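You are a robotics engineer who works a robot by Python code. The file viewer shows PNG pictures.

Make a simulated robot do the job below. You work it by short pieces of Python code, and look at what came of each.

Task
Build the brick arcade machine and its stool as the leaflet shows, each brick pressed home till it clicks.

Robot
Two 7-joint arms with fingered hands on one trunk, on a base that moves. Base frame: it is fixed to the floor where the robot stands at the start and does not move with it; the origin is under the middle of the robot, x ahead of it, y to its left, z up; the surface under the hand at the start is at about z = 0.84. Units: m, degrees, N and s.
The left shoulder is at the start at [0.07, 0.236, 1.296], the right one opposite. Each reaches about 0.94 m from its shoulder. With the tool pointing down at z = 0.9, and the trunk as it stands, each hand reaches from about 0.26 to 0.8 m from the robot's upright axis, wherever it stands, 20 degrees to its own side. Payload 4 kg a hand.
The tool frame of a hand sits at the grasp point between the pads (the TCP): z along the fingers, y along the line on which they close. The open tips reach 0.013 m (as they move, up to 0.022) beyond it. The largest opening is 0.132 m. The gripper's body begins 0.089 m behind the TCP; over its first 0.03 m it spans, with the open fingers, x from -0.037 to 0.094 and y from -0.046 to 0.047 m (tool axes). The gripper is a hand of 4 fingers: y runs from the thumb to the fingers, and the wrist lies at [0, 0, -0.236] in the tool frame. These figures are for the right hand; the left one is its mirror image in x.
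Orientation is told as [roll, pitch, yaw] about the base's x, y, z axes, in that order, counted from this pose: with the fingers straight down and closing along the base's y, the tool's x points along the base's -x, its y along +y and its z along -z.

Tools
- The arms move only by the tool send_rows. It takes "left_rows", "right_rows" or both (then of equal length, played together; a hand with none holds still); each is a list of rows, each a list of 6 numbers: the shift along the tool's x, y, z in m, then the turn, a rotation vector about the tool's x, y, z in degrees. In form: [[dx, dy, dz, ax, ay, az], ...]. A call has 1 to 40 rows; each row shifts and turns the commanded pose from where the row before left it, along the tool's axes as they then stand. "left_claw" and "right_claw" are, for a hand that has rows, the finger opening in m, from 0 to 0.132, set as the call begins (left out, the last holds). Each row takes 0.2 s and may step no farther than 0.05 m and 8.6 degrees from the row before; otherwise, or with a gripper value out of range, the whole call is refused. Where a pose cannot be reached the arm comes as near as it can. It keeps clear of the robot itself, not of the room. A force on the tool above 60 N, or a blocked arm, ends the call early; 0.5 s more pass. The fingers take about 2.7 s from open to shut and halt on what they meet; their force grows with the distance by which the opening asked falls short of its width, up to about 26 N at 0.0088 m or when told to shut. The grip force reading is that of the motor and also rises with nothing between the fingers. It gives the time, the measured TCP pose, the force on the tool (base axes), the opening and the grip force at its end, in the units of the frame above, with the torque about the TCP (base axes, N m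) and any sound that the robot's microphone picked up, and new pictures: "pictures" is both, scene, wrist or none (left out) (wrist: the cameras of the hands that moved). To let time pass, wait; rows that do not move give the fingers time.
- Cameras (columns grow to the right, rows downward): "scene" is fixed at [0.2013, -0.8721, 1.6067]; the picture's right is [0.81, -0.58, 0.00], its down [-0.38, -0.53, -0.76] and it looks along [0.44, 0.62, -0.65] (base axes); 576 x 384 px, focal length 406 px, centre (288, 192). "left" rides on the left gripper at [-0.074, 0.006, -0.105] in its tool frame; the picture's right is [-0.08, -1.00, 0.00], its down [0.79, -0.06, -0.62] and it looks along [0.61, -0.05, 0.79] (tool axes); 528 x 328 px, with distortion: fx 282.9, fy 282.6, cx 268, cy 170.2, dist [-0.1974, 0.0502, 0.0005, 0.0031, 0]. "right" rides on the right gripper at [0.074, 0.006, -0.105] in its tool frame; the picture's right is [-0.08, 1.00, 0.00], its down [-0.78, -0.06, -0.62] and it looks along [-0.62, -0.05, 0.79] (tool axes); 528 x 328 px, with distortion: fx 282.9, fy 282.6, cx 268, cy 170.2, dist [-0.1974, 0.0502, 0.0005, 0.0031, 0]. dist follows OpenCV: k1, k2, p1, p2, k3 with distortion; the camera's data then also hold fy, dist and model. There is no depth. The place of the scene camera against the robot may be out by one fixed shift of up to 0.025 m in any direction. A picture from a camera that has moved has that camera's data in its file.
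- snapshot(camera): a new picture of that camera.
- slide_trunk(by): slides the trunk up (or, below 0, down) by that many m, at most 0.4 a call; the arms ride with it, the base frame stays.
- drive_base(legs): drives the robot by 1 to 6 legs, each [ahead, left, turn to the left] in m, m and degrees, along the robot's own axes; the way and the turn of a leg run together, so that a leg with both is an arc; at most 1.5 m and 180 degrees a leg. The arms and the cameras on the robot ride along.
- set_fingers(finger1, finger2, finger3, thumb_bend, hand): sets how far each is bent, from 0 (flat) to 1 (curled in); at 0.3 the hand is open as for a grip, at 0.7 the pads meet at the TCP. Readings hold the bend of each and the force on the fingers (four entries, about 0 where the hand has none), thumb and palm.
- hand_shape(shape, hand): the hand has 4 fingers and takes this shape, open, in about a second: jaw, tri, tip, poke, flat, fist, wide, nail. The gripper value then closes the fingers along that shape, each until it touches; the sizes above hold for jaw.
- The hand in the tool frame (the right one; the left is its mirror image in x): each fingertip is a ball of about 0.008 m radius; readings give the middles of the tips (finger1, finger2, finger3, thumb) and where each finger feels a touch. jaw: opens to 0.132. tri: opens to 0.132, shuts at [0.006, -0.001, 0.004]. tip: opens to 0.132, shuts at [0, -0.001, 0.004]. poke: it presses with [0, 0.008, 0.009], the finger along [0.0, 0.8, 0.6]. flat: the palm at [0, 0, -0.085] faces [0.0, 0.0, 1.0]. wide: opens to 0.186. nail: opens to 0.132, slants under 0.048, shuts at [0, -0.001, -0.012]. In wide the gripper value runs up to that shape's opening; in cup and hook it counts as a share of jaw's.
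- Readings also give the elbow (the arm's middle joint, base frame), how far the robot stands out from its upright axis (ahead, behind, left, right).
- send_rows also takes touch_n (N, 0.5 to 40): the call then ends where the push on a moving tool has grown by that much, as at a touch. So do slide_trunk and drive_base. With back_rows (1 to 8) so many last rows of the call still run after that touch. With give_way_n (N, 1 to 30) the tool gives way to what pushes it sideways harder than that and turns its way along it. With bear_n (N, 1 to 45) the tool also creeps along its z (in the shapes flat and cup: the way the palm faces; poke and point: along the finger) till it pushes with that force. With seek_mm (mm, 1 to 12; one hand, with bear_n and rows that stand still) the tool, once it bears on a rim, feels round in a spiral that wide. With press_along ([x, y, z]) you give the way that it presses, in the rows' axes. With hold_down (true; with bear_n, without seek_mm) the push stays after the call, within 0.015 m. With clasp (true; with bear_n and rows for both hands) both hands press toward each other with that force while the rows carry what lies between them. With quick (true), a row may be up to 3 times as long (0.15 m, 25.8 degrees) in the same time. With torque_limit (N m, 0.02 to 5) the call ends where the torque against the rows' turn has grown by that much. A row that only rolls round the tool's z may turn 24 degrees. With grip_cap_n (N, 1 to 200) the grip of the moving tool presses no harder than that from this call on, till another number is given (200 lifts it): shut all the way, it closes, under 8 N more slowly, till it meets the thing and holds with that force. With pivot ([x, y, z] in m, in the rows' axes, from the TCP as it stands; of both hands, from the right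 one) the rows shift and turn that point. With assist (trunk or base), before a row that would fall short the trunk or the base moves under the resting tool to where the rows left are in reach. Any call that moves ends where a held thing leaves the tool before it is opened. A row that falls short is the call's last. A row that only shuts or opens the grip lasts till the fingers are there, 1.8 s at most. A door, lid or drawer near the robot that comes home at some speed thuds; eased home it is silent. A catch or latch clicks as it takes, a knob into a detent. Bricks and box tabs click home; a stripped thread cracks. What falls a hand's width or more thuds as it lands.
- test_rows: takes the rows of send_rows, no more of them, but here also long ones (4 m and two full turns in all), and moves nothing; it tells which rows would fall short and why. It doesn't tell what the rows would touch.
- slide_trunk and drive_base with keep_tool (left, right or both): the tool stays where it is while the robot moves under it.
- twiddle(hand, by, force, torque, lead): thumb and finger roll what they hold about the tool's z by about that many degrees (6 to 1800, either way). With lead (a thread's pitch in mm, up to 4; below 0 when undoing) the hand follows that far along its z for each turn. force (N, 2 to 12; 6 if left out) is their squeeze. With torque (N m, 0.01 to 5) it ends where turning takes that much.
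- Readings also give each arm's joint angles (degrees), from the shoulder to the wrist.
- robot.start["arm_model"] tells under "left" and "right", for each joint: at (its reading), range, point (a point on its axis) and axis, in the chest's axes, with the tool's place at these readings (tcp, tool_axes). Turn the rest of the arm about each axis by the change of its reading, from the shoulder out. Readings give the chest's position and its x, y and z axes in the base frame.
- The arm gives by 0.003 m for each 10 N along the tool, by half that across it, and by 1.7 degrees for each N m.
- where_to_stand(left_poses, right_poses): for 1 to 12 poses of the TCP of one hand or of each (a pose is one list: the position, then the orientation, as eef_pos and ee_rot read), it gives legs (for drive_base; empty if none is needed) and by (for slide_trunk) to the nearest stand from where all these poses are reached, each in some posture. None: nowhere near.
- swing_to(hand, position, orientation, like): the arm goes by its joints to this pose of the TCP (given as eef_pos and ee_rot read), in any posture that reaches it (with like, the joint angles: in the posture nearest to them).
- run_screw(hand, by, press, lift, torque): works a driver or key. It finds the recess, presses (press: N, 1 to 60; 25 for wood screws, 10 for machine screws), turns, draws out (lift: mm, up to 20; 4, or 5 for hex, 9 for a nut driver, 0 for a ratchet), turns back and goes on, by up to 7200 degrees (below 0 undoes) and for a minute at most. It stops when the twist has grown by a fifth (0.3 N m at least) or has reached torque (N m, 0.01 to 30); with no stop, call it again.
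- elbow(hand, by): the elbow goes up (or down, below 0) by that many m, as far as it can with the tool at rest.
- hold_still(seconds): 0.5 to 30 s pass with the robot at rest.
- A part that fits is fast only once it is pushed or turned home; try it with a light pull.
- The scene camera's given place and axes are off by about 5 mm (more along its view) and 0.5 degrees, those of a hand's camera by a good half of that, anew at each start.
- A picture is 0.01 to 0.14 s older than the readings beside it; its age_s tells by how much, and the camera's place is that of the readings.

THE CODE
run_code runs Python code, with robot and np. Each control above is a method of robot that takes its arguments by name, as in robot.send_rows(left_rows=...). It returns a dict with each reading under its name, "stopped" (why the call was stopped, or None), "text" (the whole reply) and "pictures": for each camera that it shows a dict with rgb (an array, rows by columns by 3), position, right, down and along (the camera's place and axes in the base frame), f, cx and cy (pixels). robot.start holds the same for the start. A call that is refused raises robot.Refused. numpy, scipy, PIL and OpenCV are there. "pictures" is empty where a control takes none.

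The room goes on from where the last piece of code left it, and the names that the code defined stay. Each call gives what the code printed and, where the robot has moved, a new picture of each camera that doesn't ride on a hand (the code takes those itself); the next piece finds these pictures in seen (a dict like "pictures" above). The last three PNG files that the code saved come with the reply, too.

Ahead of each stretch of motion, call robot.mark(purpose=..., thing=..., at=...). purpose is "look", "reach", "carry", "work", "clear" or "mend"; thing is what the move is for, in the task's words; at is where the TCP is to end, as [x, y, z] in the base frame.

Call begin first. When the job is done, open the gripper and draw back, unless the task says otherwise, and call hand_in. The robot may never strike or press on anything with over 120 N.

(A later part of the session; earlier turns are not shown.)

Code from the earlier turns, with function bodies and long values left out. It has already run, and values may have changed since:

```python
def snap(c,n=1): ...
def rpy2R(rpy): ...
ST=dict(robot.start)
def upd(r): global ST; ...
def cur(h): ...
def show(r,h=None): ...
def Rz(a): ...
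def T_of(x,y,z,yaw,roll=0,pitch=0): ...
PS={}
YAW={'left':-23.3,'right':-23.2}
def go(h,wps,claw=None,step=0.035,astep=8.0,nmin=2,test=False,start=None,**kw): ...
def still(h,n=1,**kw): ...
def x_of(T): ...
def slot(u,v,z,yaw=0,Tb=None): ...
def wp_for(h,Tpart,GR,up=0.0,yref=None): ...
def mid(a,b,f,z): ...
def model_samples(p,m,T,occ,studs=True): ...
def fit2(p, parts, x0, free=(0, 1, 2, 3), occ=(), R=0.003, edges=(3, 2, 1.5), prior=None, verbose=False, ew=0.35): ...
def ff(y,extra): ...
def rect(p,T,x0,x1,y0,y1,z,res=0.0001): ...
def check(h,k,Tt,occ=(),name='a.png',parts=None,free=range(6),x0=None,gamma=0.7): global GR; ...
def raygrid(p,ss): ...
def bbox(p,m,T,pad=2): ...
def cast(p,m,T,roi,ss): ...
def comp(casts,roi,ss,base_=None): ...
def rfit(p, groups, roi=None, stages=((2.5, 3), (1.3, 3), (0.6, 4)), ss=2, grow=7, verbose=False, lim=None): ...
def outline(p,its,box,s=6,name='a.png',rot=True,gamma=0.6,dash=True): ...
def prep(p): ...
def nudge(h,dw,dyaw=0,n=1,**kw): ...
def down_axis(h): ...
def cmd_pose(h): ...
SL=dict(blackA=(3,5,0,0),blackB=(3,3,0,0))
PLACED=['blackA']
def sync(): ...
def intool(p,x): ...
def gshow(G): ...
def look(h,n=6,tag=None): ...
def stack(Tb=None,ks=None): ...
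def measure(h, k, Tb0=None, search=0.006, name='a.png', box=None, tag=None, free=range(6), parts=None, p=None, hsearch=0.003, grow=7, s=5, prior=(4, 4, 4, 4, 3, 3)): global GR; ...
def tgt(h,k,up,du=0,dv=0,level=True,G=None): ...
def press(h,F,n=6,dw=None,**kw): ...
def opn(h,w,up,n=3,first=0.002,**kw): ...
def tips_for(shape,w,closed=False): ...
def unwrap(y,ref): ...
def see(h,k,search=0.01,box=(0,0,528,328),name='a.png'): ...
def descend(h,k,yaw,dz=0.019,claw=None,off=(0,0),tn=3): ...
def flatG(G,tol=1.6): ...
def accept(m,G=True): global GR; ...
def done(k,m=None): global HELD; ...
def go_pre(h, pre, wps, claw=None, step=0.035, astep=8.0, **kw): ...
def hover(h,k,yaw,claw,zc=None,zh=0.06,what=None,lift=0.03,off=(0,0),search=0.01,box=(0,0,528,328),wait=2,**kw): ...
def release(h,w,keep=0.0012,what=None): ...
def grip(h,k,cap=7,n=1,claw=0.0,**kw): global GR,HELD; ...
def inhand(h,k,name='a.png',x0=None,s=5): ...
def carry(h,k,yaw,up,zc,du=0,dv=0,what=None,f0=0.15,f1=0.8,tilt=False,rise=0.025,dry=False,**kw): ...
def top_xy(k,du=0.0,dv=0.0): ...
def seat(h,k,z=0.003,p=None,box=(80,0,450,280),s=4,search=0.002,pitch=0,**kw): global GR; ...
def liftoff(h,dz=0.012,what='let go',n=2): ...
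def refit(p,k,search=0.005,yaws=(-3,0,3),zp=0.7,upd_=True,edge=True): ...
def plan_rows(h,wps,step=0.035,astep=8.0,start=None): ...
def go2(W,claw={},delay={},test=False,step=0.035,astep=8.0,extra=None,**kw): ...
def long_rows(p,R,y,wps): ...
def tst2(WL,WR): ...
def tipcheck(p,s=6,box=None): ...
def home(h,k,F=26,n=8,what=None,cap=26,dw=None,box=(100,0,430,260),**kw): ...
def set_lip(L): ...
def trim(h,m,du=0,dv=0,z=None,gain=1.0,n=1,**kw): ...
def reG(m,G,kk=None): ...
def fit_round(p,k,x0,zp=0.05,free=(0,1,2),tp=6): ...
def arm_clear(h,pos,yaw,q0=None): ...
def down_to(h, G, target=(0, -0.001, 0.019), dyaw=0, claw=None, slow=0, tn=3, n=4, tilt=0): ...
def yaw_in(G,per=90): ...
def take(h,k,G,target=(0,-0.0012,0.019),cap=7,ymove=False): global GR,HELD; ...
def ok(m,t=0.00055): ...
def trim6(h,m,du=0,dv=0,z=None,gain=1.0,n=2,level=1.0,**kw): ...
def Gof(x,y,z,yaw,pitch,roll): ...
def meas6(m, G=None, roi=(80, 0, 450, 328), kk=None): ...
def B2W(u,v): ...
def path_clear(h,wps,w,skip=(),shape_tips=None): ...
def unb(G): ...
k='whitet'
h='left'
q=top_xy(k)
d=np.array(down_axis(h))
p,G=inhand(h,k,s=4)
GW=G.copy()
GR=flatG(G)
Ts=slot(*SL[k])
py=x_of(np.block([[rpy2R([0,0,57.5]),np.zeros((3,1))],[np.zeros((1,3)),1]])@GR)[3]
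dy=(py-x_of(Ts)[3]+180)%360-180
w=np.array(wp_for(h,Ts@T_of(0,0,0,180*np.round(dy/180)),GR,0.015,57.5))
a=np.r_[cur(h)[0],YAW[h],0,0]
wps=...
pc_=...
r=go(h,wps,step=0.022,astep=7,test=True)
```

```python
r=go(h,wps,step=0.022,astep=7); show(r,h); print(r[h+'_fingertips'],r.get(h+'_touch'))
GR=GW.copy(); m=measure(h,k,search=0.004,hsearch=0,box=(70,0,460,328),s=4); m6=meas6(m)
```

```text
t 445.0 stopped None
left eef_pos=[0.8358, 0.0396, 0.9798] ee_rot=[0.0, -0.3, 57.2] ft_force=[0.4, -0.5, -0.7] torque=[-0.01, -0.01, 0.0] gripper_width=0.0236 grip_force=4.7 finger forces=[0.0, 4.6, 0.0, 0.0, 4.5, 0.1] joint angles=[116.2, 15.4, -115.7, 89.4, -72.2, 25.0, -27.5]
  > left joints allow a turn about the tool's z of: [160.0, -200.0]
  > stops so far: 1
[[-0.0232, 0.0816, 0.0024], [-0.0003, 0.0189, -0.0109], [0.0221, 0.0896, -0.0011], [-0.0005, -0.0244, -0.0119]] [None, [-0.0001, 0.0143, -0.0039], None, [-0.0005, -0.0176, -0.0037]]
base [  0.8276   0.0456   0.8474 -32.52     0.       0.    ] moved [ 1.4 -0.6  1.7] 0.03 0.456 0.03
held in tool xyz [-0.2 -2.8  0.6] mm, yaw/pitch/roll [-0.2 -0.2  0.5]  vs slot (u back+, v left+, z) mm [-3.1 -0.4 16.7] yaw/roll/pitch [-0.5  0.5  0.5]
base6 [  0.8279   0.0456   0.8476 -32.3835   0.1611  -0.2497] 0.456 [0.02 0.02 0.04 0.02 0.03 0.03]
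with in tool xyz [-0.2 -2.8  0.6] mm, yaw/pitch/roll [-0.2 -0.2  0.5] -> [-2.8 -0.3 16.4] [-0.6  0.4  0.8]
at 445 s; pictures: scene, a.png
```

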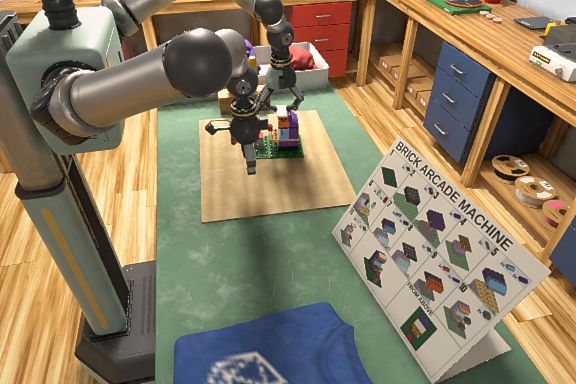

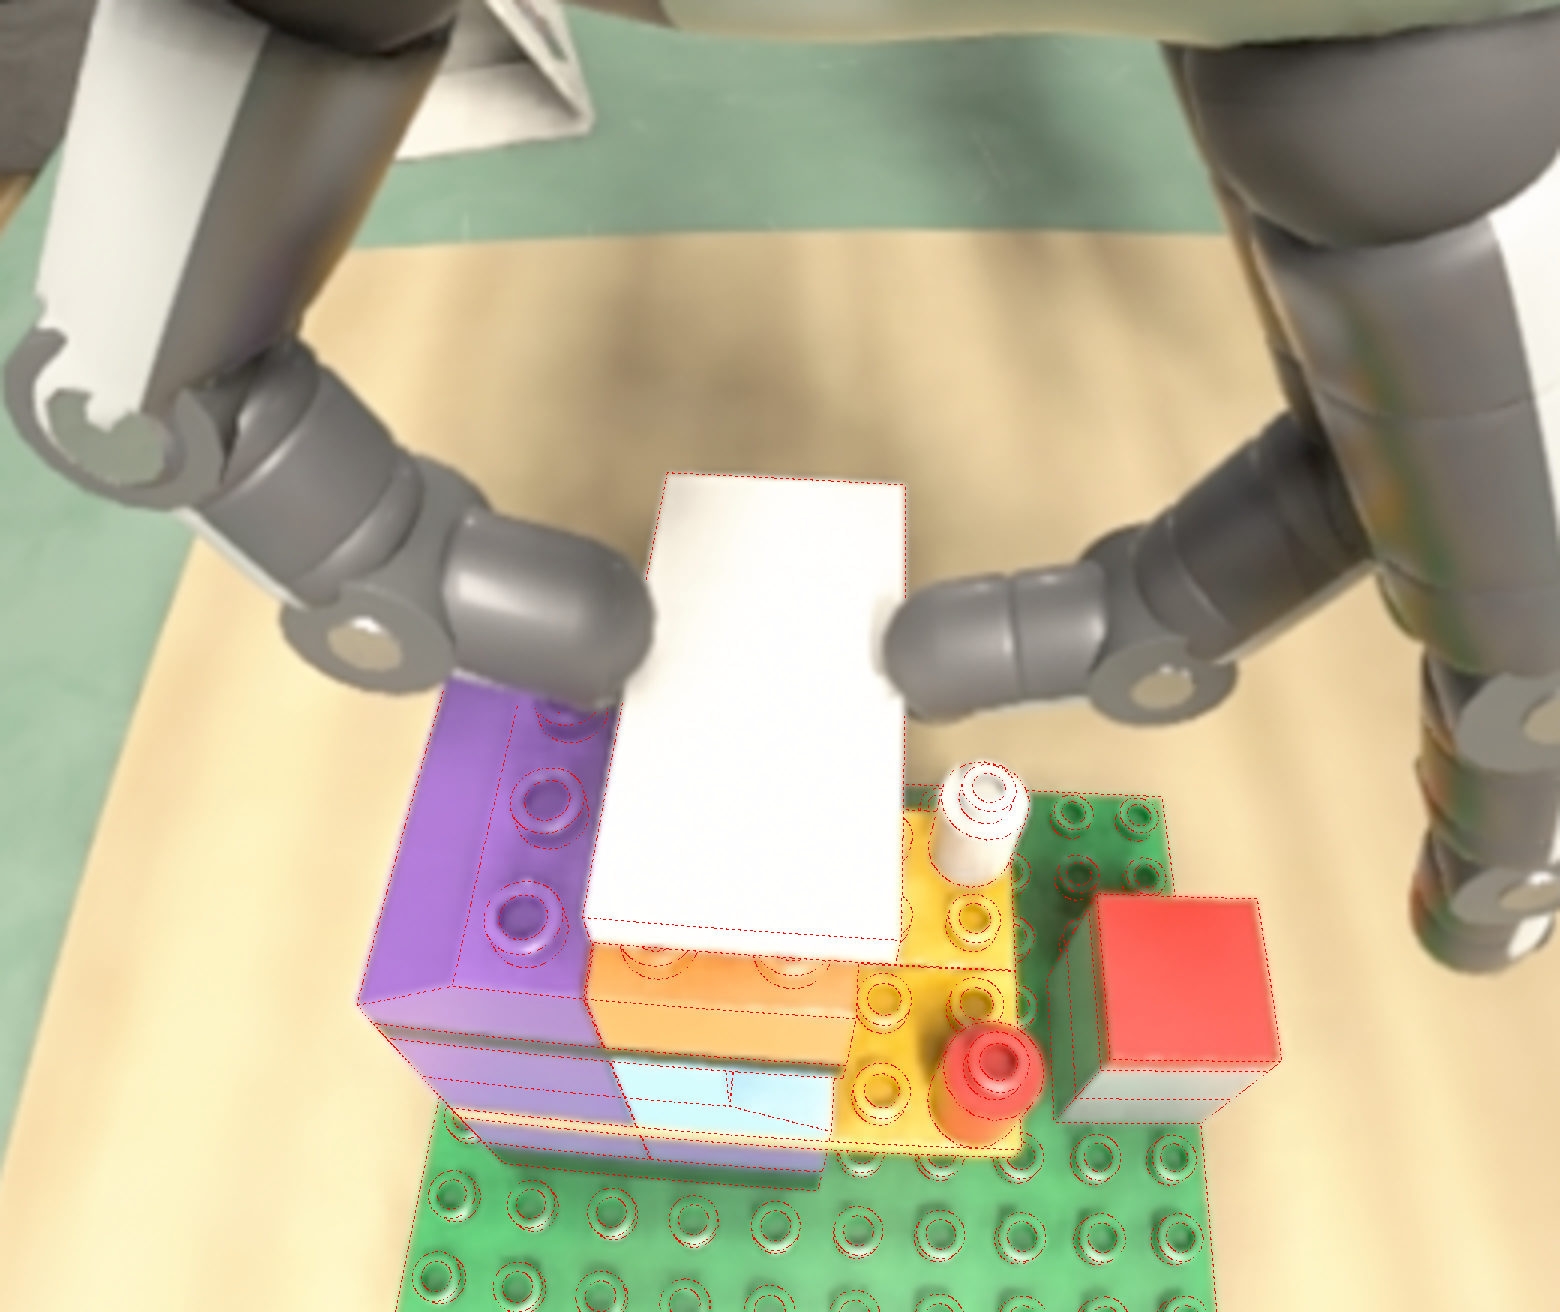

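```python
GT=Gof(0.5,-2.85,1.6,-0.1,-0.1,0.0); m=reG(m,GT); accept(m)
r=trim(h,m,du=0,dv=0,z=0.0062,n=3,gain=0.95)
m=measure(h,k,search=0.0,hsearch=0,box=(70,0,460,328),s=4); m2=reG(m,GT); m6=meas6(m,GT); print(cmd_pose(h)[0],cur(h)[0])
```

```text
with in tool xyz [ 0.5 -2.8  1.6] mm, yaw/pitch/roll [-0.1 -0.1 -0. ] -> [-3.  -1.1 15.6] [-0.4  0.4  0. ]
t 445.9 stopped None
left eef_pos=[0.841, 0.0378, 0.9693] ee_rot=[0.2, -0.2, 57.5] ft_force=[-0.4, -0.4, -0.5] torque=[-0.02, 0.02, 0.01] gripper_width=0.0236 grip_force=4.7 finger forces=[0.1, 4.6, 0.1, 0.0, 4.5, 0.1] joint angles=[115.1, 15.1, -116.2, 88.3, -71.8, 24.5, -27.6]
  > left joints allow a turn about the tool's z of: [160.0, -200.0]
  > stops so far: 1
base [  0.8289   0.0442   0.8465 -32.6357   0.       0.    ] moved [ 1.3 -1.3 -0.8] -0.12 0.456 0.08
held in tool xyz [-0.1 -2.8  0.5] mm, yaw/pitch/roll [-0.1 -0.5  0.8]  vs slot (u back+, v left+, z) mm [0.4 1.3 7.1] yaw/roll/pitch [0.  0.7 1. ]
with in tool xyz [ 0.5 -2.8  1.6] mm, yaw/pitch/roll [-0.1 -0.1 -0. ] -> [0.5 0.6 6. ] [0.  0.3 0.2]
base6 [  0.8292   0.0444   0.8467 -32.4897   0.2454  -0.2508] 0.45 [0.02 0.02 0.04 0.02 0.03 0.03]
with in tool xyz [ 0.5 -2.8  1.6] mm, yaw/pitch/roll [-0.1 -0.1 -0. ] -> [0.8 0.8 5.7] [-0.1  0.1  0.5]
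[0.8395 0.038  0.9684] [0.841  0.0378 0.9693]
at 446 s; pictures: scene, a.png
```

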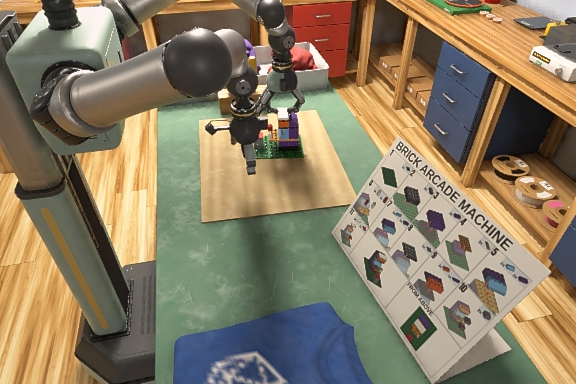

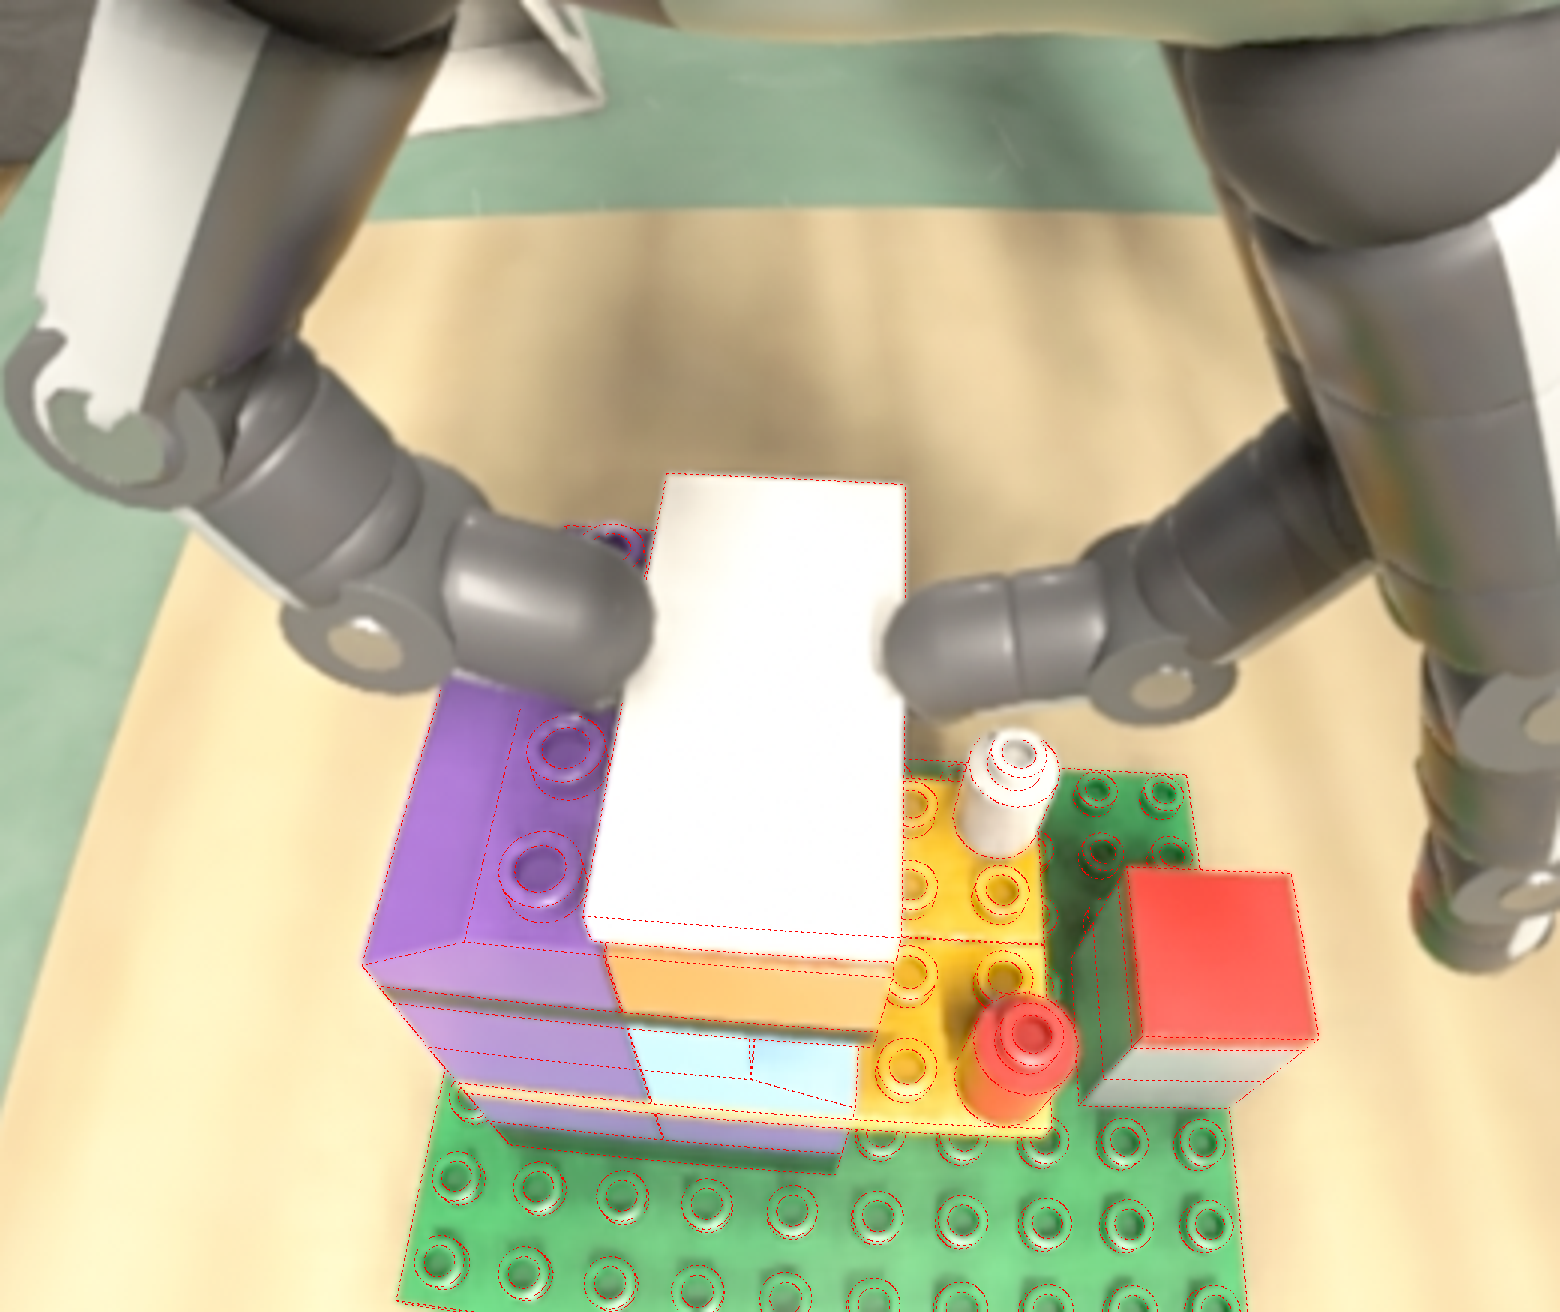

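```python
accept(m2)
r=nudge(h,Rz(PS['base'][3])@[-0.0004,-0.0006,-0.0005],0,n=2); show(r,h)
m=measure(h,k,search=0.0,hsearch=0,box=(70,0,460,328),s=4,name=None); m2=reG(m,GT); m6=meas6(m,GT); print(cmd_pose(h)[0],cur(h)[0])
```

```text
t 446.4 stopped None
left eef_pos=[0.8391, 0.0398, 0.9687] ee_rot=[0.1, -0.2, 57.5] ft_force=[1.1, -0.1, 0.2] torque=[0.02, -0.02, -0.02] gripper_width=0.0236 grip_force=4.9 finger forces=[0.0, 4.6, 0.0, 0.1, 4.5, 0.1] joint angles=[115.0, 15.2, -116.2, 88.6, -71.7, 24.3, -27.4]
  > left joints allow a turn about the tool's z of: [160.0, -200.0]
  > stops so far: 1
base [  0.8279   0.046    0.8466 -32.6186   0.       0.    ] moved [-1.   1.8  0.1] 0.02 0.457 0.1
held in tool xyz [-0.1 -2.8  0.5] mm, yaw/pitch/roll [-0.1 -0.5  0.6]  vs slot (u back+, v left+, z) mm [-0.4  0.9  6.3] yaw/roll/pitch [0.  0.7 0.7]
with in tool xyz [ 0.5 -2.8  1.6] mm, yaw/pitch/roll [-0.1 -0.1 -0. ] -> [-0.4  0.3  5.2] [0.  0.3 0.1]
base6 [  0.8282   0.0462   0.8468 -32.482    0.251   -0.2037] 0.449 [0.02 0.02 0.04 0.02 0.03 0.03]
with in tool xyz [ 0.5 -2.8  1.6] mm, yaw/pitch/roll [-0.1 -0.1 -0. ] -> [-0.1  0.5  5. ] [-0.1  0.   0.3]
[0.8388 0.0376 0.968 ] [0.8391 0.0398 0.9687]
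at 446 s; pictures: scene
```

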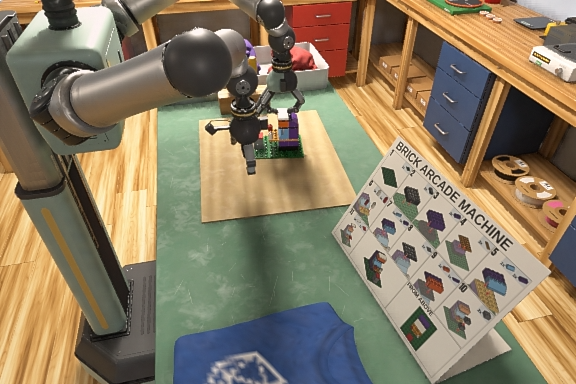

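```python
accept(m2)
p0=cur(h)[0]; robot.mark(purpose='work',thing='white 2x4 tile',at=[float(p0[0]),float(p0[1]),float(p0[2]-0.006)])
r=press(h,5,6,dw=[0.0001,-0.0005,0],grip_cap_n=7); print(r.get(h+'_touch'))
m=seat(h,k,0.003,box=(70,0,460,328),prior=(4,4,4,4,5,5)); m6=meas6(m)
```

```text
t 448.1 stopped None
left eef_pos=[0.8393, 0.038, 0.966] ee_rot=[0.0, -0.3, 57.6] ft_force=[0.1, 1.4, 4.4] torque=[-0.04, -0.02, 0.02] gripper_width=0.0239 grip_force=6.8 finger forces=[0.0, 8.5, 0.0, 0.0, 7.5, 0.1] joint angles=[114.7, 15.0, -116.2, 88.3, -71.5, 24.0, -27.4]
  > left joints allow a turn about the tool's z of: [160.0, -200.0]
  > stops so far: 1
mean [-0.46, 1.25, 4.51] [[-0.0231, 0.0765, 0.004], [-0.0003, 0.0189, -0.0109], [0.0229, 0.0793, 0.0041], [-0.0005, -0.0244, -0.0119]]
[None, [0.0005, 0.0132, -0.004], None, [0.0002, -0.0176, -0.004]]
base [  0.8282   0.0453   0.8467 -32.5866   0.       0.    ] moved [ 0.3 -0.7  0. ] 0.03 0.468 0.02
held in tool xyz [-0.1 -2.8  0.2] mm, yaw/pitch/roll [-0.1 -0.4  0.8]  vs slot (u back+, v left+, z) mm [ 0.  -0.1  3.9] yaw/roll/pitch [0.1 0.7 0.8]
base6 [  0.8287   0.0456   0.8469 -32.3707   0.3731  -0.2874] 0.451 [0.02 0.02 0.04 0.02 0.03 0.03]
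with in tool xyz [-0.1 -2.8  0.2] mm, yaw/pitch/roll [-0.1 -0.4  0.8] -> [0.4 0.2 3.6] [-0.1  0.3  1. ]
at 448 s; pictures: scene, a.png
```

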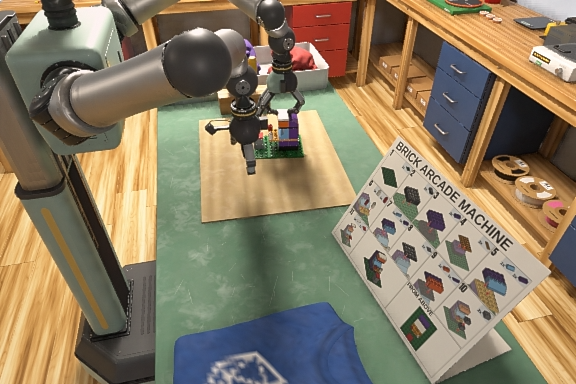

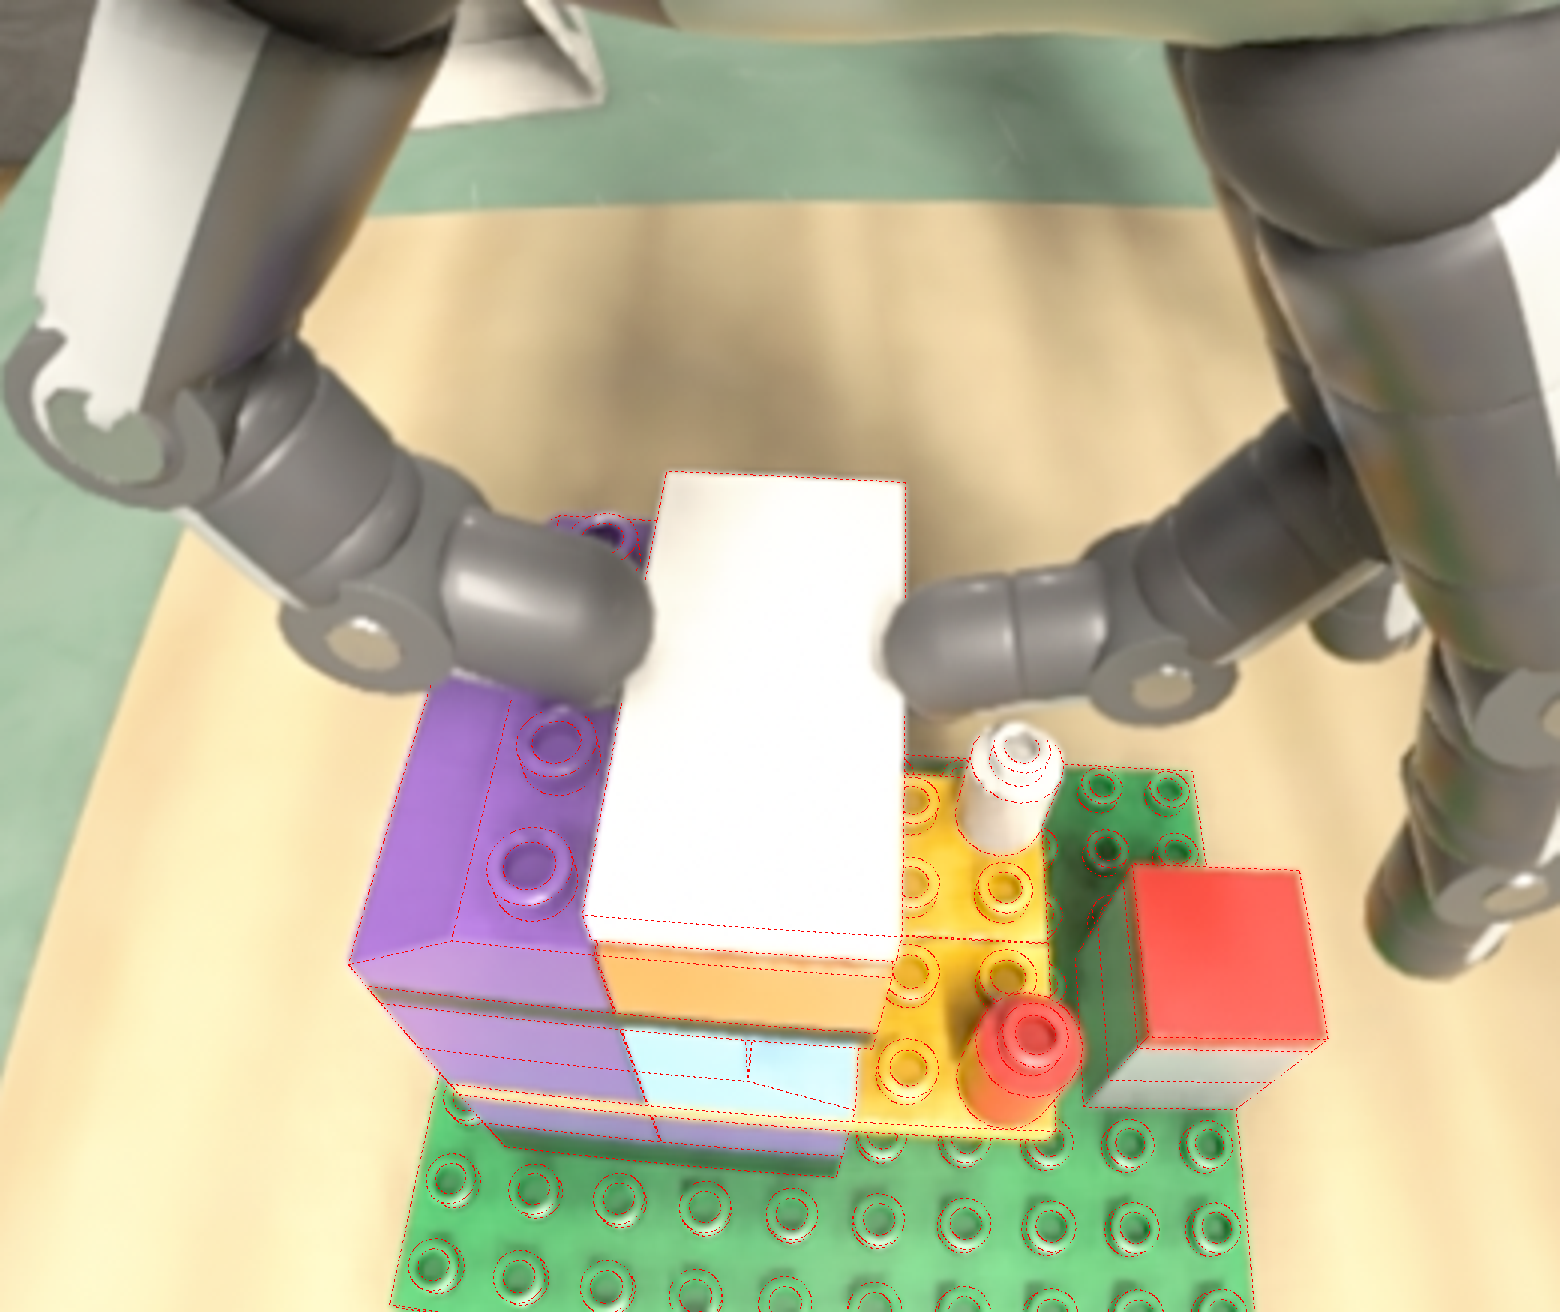

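```python
accept(m,False)
r,m=home(h,k,33,8,'white 2x4 tile',cap=26,box=(70,0,460,328)); m6=meas6(m)
```

```text
t 449.9 stopped None
left eef_pos=[0.8401, 0.0363, 0.9601] ee_rot=[-0.8, -0.1, 57.6] ft_force=[0.1, 6.2, 32.8] torque=[-0.18, -0.1, 0.02] gripper_width=0.027 grip_force=26.4 finger forces=[0.1, 34.7, 0.0, 0.0, 45.2, 0.0] joint angles=[113.8, 15.3, -116.3, 88.3, -70.7, 22.6, -27.3]
  > left joints allow a turn about the tool's z of: [160.0, -200.0]
  > heard: click
  > stops so far: 1
mean [-0.09, 4.05, 24.73] [[-0.0233, 0.0795, 0.0025], [0.0003, 0.0196, -0.0132], [0.0226, 0.0787, 0.0025], [0.0001, -0.0231, -0.0138]]
[None, [-0.0001, 0.0155, -0.0062], None, [0.0003, -0.0188, -0.0048]]
base [  0.8281   0.0444   0.8467 -32.6524   0.       0.    ] moved [-0.1 -0.9  0. ] -0.07 0.479 0.04
held in tool xyz [-0.2 -1.7 -2.2] mm, yaw/pitch/roll [-0.2 -0.6  0.2]  vs slot (u back+, v left+, z) mm [ 0.2 -0.2  0.4] yaw/roll/pitch [ 0.1  0.7 -0.6]
base6 [  0.8285   0.0448   0.8467 -32.496    0.4023  -0.1453] 0.461 [0.02 0.02 0.04 0.02 0.02 0.03]
with in tool xyz [-0.2 -1.7 -2.2] mm, yaw/pitch/roll [-0.2 -0.6  0.2] -> [0.4 0.1 0.3] [-0.1  0.3 -0.4]
at 450 s; pictures: scene, a.png
```

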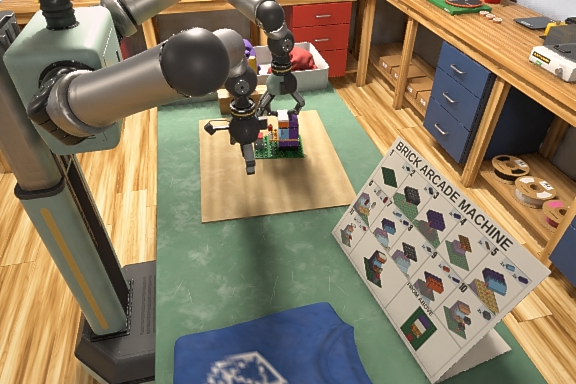

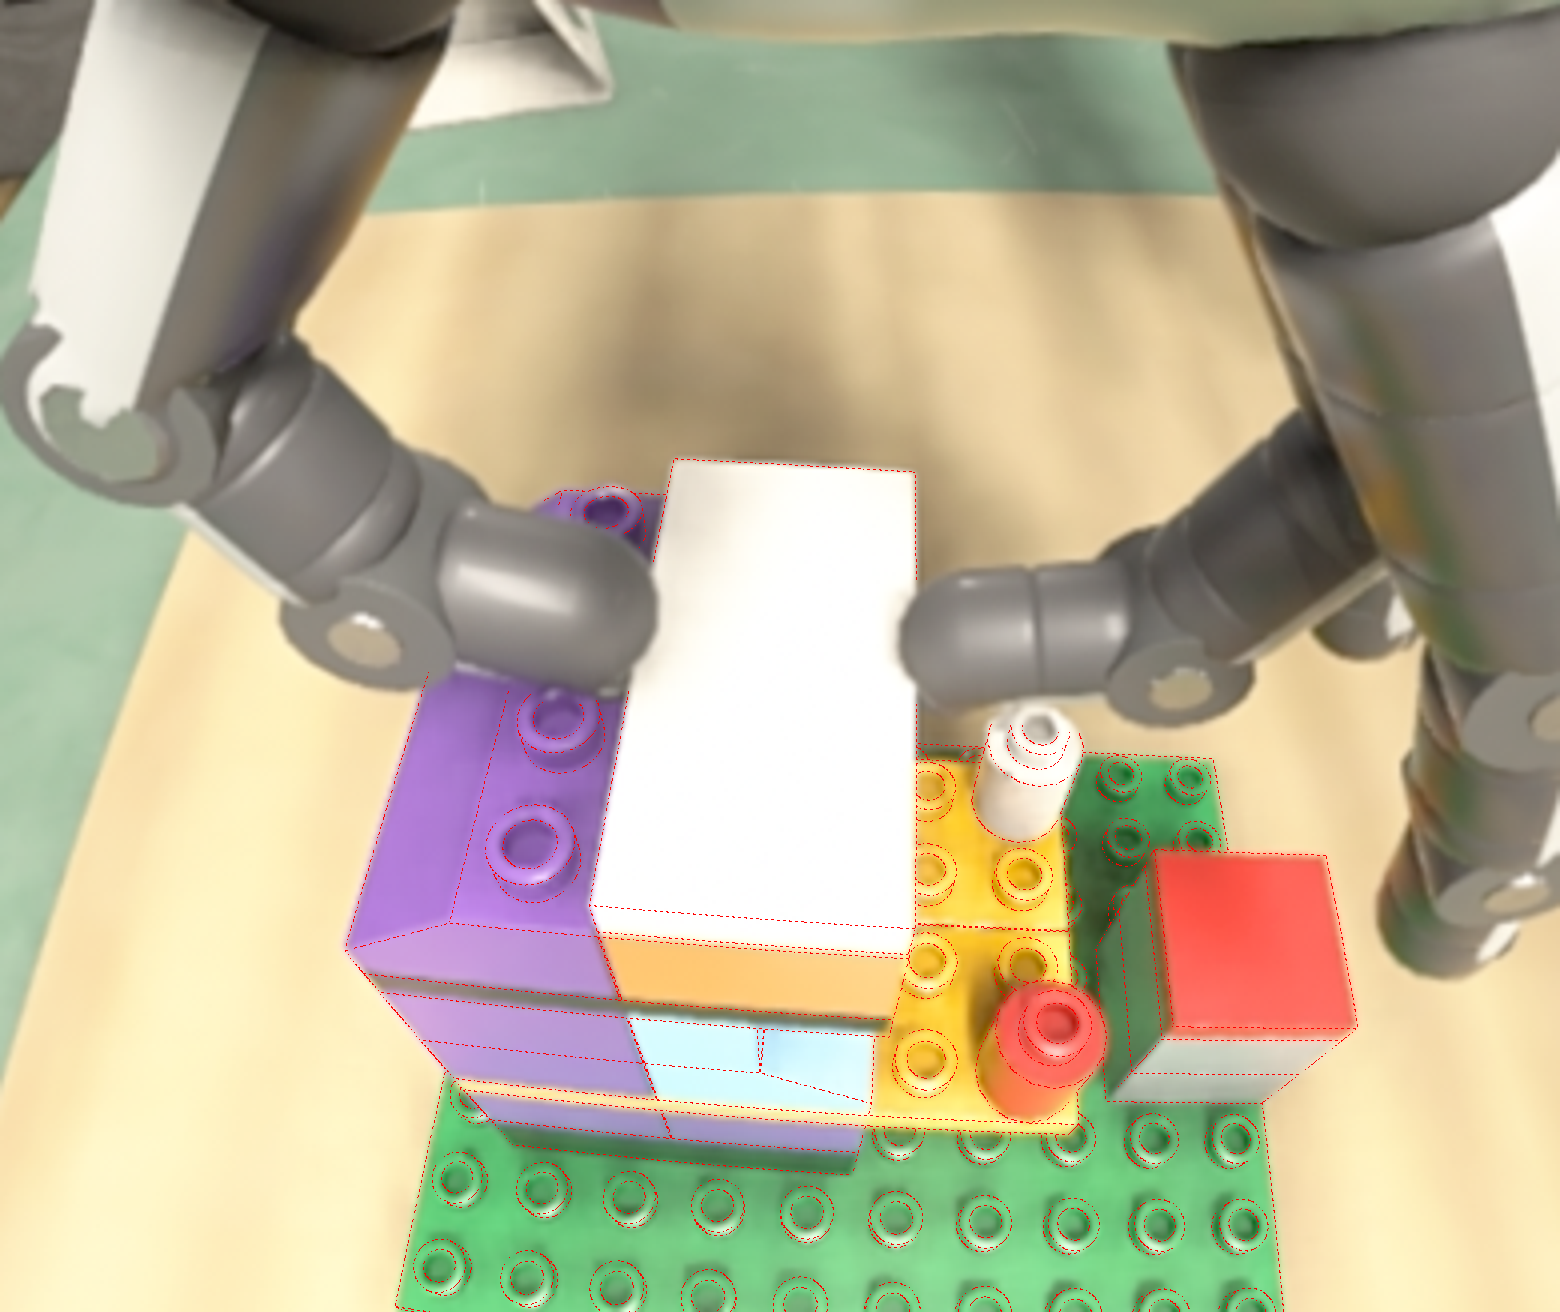

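```python
done(k,m)
release(h,0.038,what='white 2x4 tile')
a=np.r_[cur(h)[0],YAW[h],0,0]; w=np.array([0.75,0.235,1.0,100,0,0]); print(arm_clear(h,w[:3],100))
wps=[mid(a,w,0,a[2]+0.03),mid(a,w,0.3,1.005),w]
rows,Q=plan_rows(h,wps,0.03,8.0); print(len(rows),np.round(Q[:,:4],3))
print(robot.test_rows(left_rows=rows)['text'].split('\n')[0])
```

```text
t 453.3 stopped None
left eef_pos=[0.8413, 0.0372, 0.9618] ee_rot=[0.0, 0.0, 57.6] ft_force=[0.3, -0.5, 1.3] torque=[0.0, 0.0, -0.02] gripper_width=0.0392 grip_force=0.0 finger forces=[0.0, 0.1, 0.1, 0.0, 1.3, 0.0] joint angles=[114.1, 15.0, -116.0, 87.8, -71.5, 23.7, -27.7]
  > left joints allow a turn about the tool's z of: [160.0, -200.0]
  > stops so far: 1
[[-0.0225, 0.1021, -0.0123], [-0.0007, 0.0269, -0.0102], [0.0232, 0.1017, -0.012], [-0.0003, -0.0302, -0.0131]]
(array([ 127.,   49., -114.,  131.,  -78.,   21.,   22.]), np.float64(0.0), {'fore': 221, 'wrist': 141, 'hand': 103, 'cam': 95})
10 [[  0.841   0.037   0.977  57.281]
 [  0.837   0.047   0.998  59.313]
 [  0.825   0.072   1.003  64.701]
 [  0.814   0.097   1.005  70.168]
 [  0.802   0.122   1.005  75.647]
 [  0.79    0.148   1.005  81.126]
 [  0.779   0.173   1.004  86.603]
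 [  0.767   0.198   1.003  92.078]
 [  0.755   0.224   1.001  97.544]
 [  0.75    0.235   1.    100.   ]]
every row is in reach
at 453 s; pictures: scene
```

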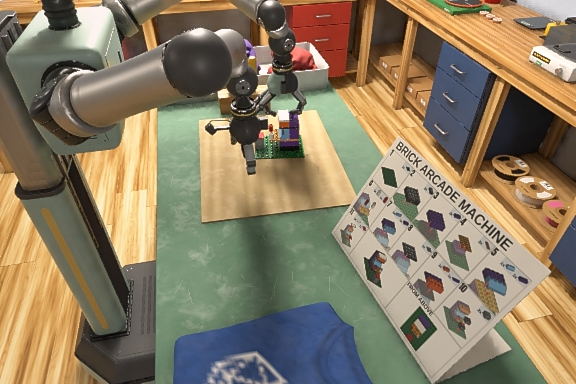

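```python
robot.mark(purpose='clear',thing='brick arcade machine',at=[0.75,0.235,1.0])
r=upd(robot.send_rows(left_rows=rows[:2])); show(r,h)
r=upd(robot.send_rows(left_rows=rows[2:],right_rows=[[0.]*6]*len(rows[2:]),left_claw=0.12,right_claw=0.12)); show(r,'left'); show(r,'right'); YAW['left']=ST['left_ee_rot'][2]
from PIL import Image
pl=look('left'); pr=look('right')
ml=measure('left',None,p=pl,search=0.006,box=(60,120,460,328),name='a.png',s=4)
Image.fromarray(np.ascontiguousarray(pr['rgb'][::-1,::-1])).resize((1584,984),Image.BICUBIC).save('b.png')
S=snap('scene',8); Image.fromarray(S['rgb'][80:200,220:360]).resize((1260,1080),Image.BICUBIC).save('c.png')
```

```text
t 454.2 stopped None
left eef_pos=[0.8353, 0.0491, 0.9953] ee_rot=[-0.1, -0.1, 59.2] ft_force=[0.3, -0.6, 0.0] torque=[0.03, 0.0, 0.02] gripper_width=0.0382 grip_force=0.1 finger forces=[0.0, 0.0, 0.0, 0.0, 0.0, 0.0] joint angles=[119.4, 16.7, -116.9, 91.7, -71.4, 27.1, -24.5]
  > left joints allow a turn about the tool's z of: [160.0, -200.0]
  > stops so far: 1
t 456.8 stopped None
left eef_pos=[0.7497, 0.2358, 0.9966] ee_rot=[-0.1, 0.0, 99.7] ft_force=[0.7, -0.3, 1.2] torque=[-0.03, 0.01, 0.01] gripper_width=0.1194 grip_force=0.1 finger forces=[0.0, 0.0, 0.1, 0.0, 0.0, 0.1] joint angles=[132.3, 47.3, -121.4, 132.0, -72.6, 21.0, 23.2]
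  > left joints allow a turn about the tool's z of: [190.0, -150.0]
  > right joints allow a turn about the tool's z of: [80.0, -260.0]
  > stops so far: 1
t 456.8 stopped None
right eef_pos=[0.6127, -0.1219, 0.9672] ee_rot=[-0.1, 0.0, -22.0] ft_force=[0.3, -0.6, -0.4] torque=[-0.01, -0.02, -0.01] gripper_width=0.1193 grip_force=0.0 finger forces=[0.1, 0.0, 0.0, 0.0, 0.0, 0.0] joint angles=[122.1, 36.7, -115.3, 127.3, -70.6, 16.8, 86.5]
  > left joints allow a turn about the tool's z of: [190.0, -150.0]
  > right joints allow a turn about the tool's z of: [80.0, -260.0]
  > stops so far: 1
base [  0.8291   0.0442   0.8451 -32.4916   0.       0.    ] moved [ 0.9 -0.3 -1.6] 0.16 0.403 0.03
at 457 s; pictures: scene, a.png, b.png, c.png
```

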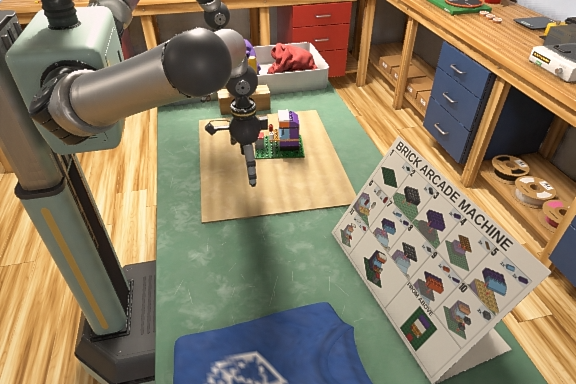

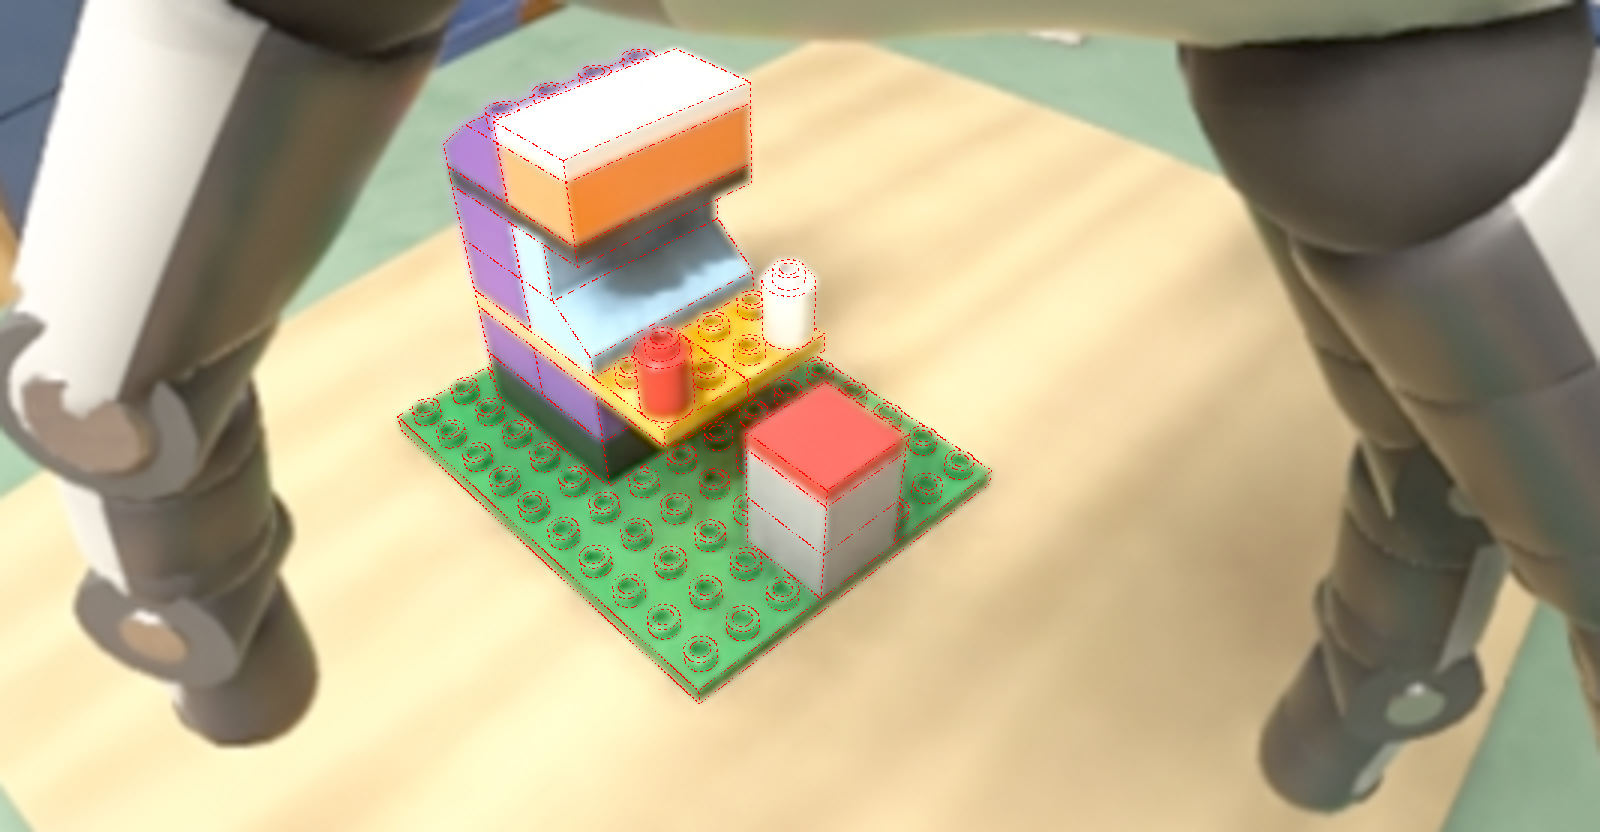

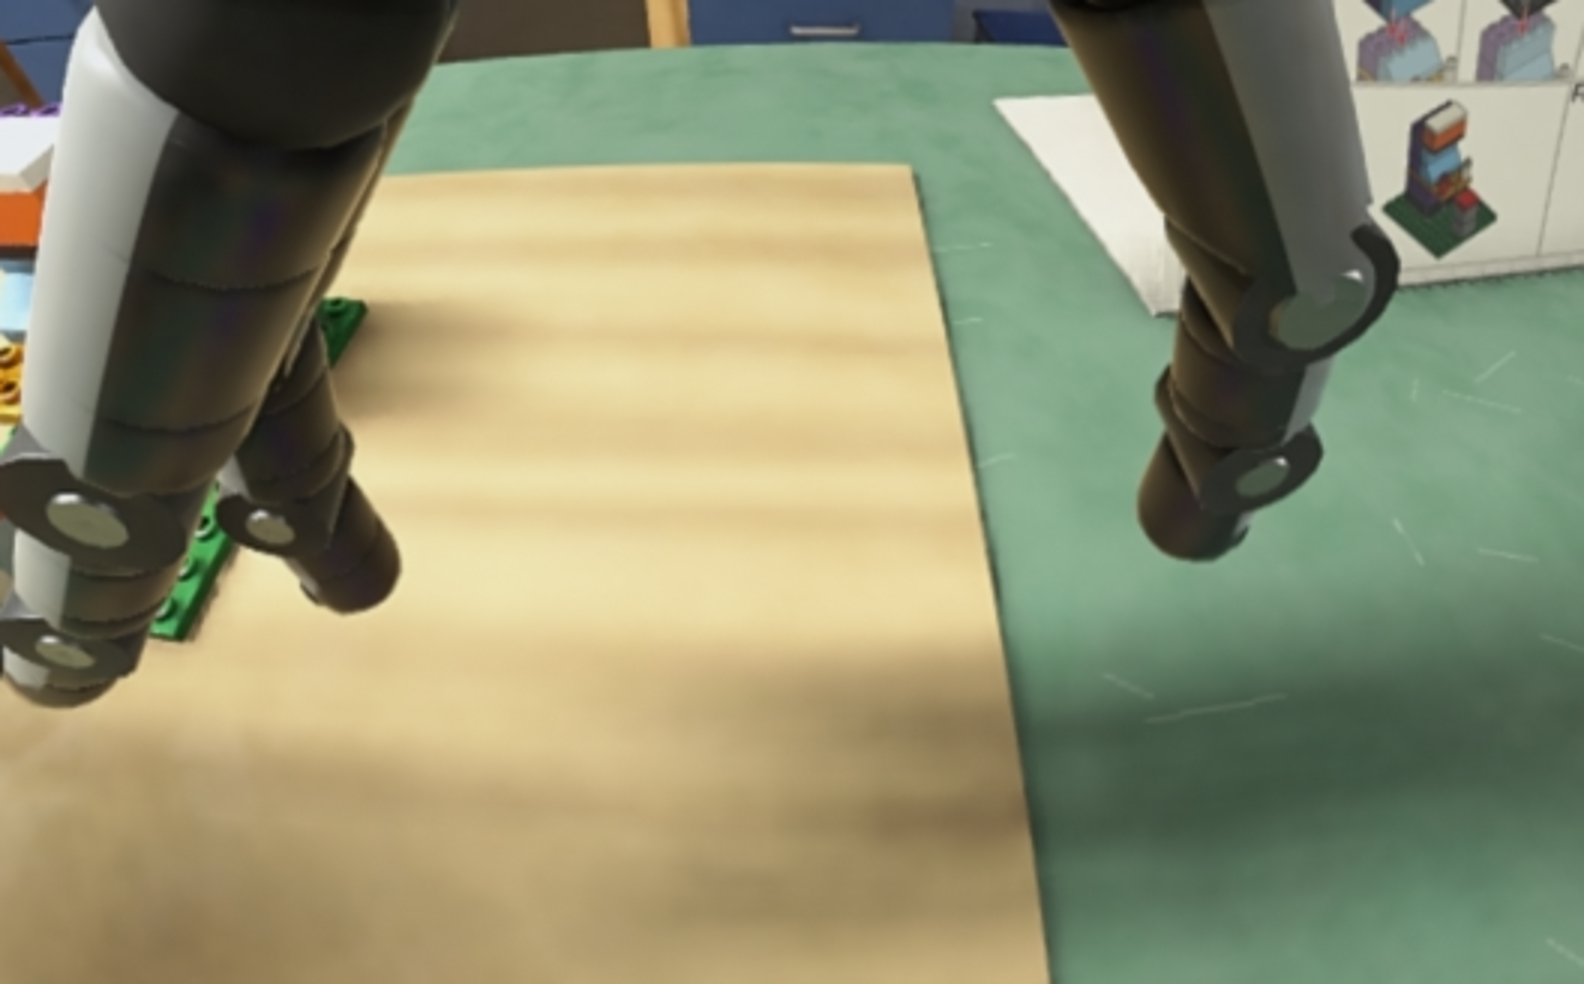

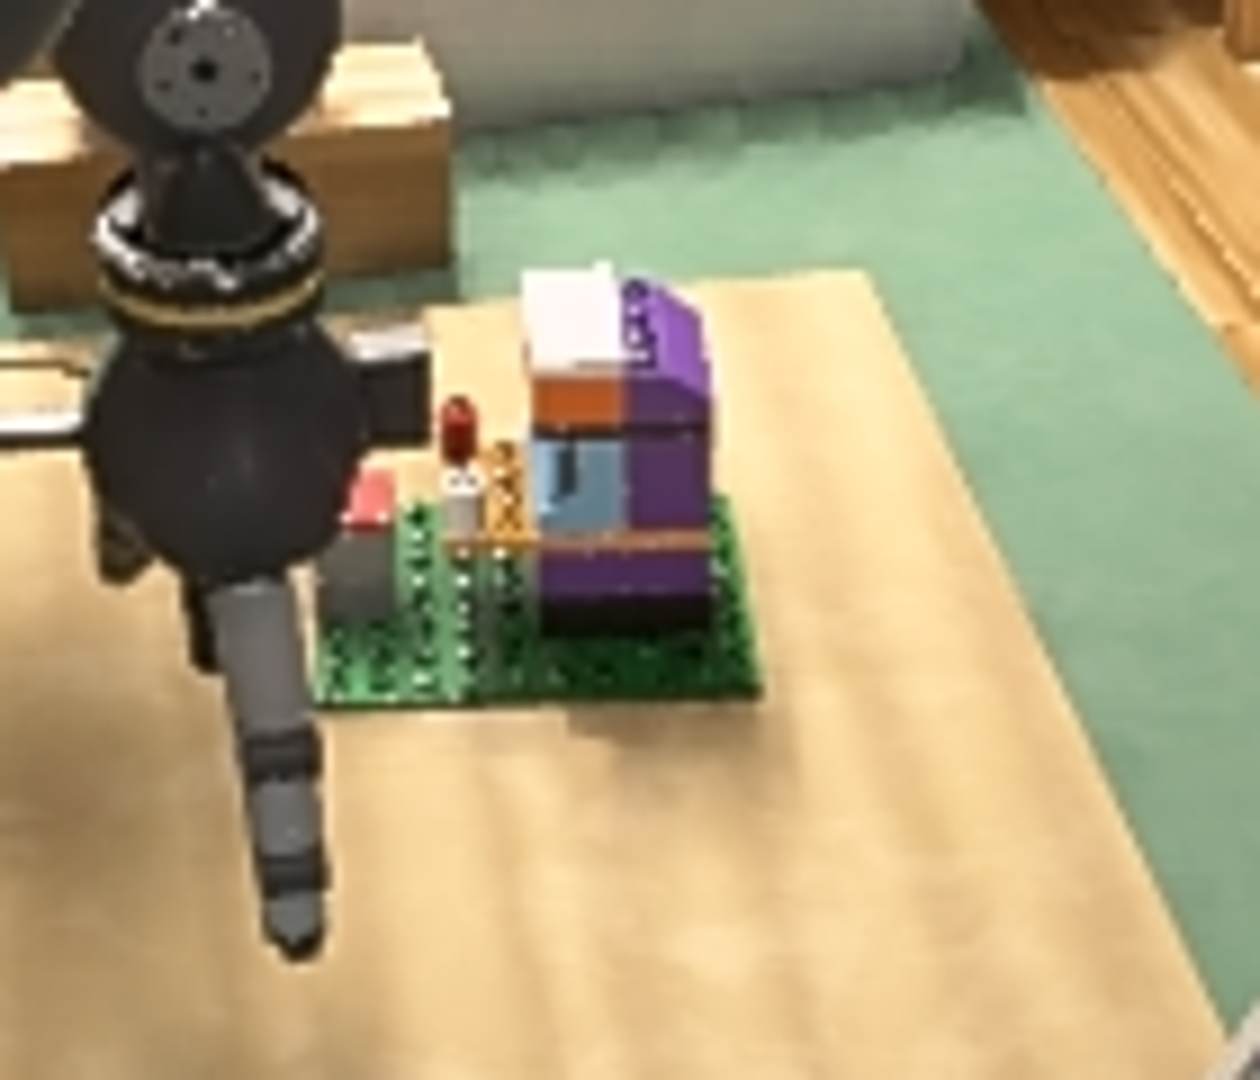

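```python
A=np.ascontiguousarray(pl['f32'][::-1,::-1]); B=np.ascontiguousarray(pr['f32'][::-1,::-1])
a_=Image.fromarray(np.clip(255*(A[5:185,160:325]/255)**1.3,0,255).astype(np.uint8)).resize((990,1080),Image.LANCZOS)
b_=Image.fromarray(np.clip(255*(B[25:95,450:510]/255)**0.7,0,255).astype(np.uint8)).resize((720,840),Image.LANCZOS)
o=Image.new('RGB',(1710,1080),'white'); o.paste(a_,(0,0)); o.paste(b_,(990,100)); o.save('a.png')
s0=robot.start['pictures']['scene']['rgb']
Image.fromarray(np.concatenate([s0,S['rgb']],1)).resize((1728,576),Image.BICUBIC).save('b.png')
print(PLACED,len(PLACED),set(SL)-set(PLACED))
```

```text
['blackA', 'blackB', 'pur2', 'pur1', 'yel1', 'yel2', 'pur3', 'bsl', 'wr', 'rr', 'pur4', 'blue14', 'blk44', 'psl', 'orange', 'grey2', 'grey1', 'redt', 'whitet'] 19 set()
at 457 s; pictures: a.png, b.png
```

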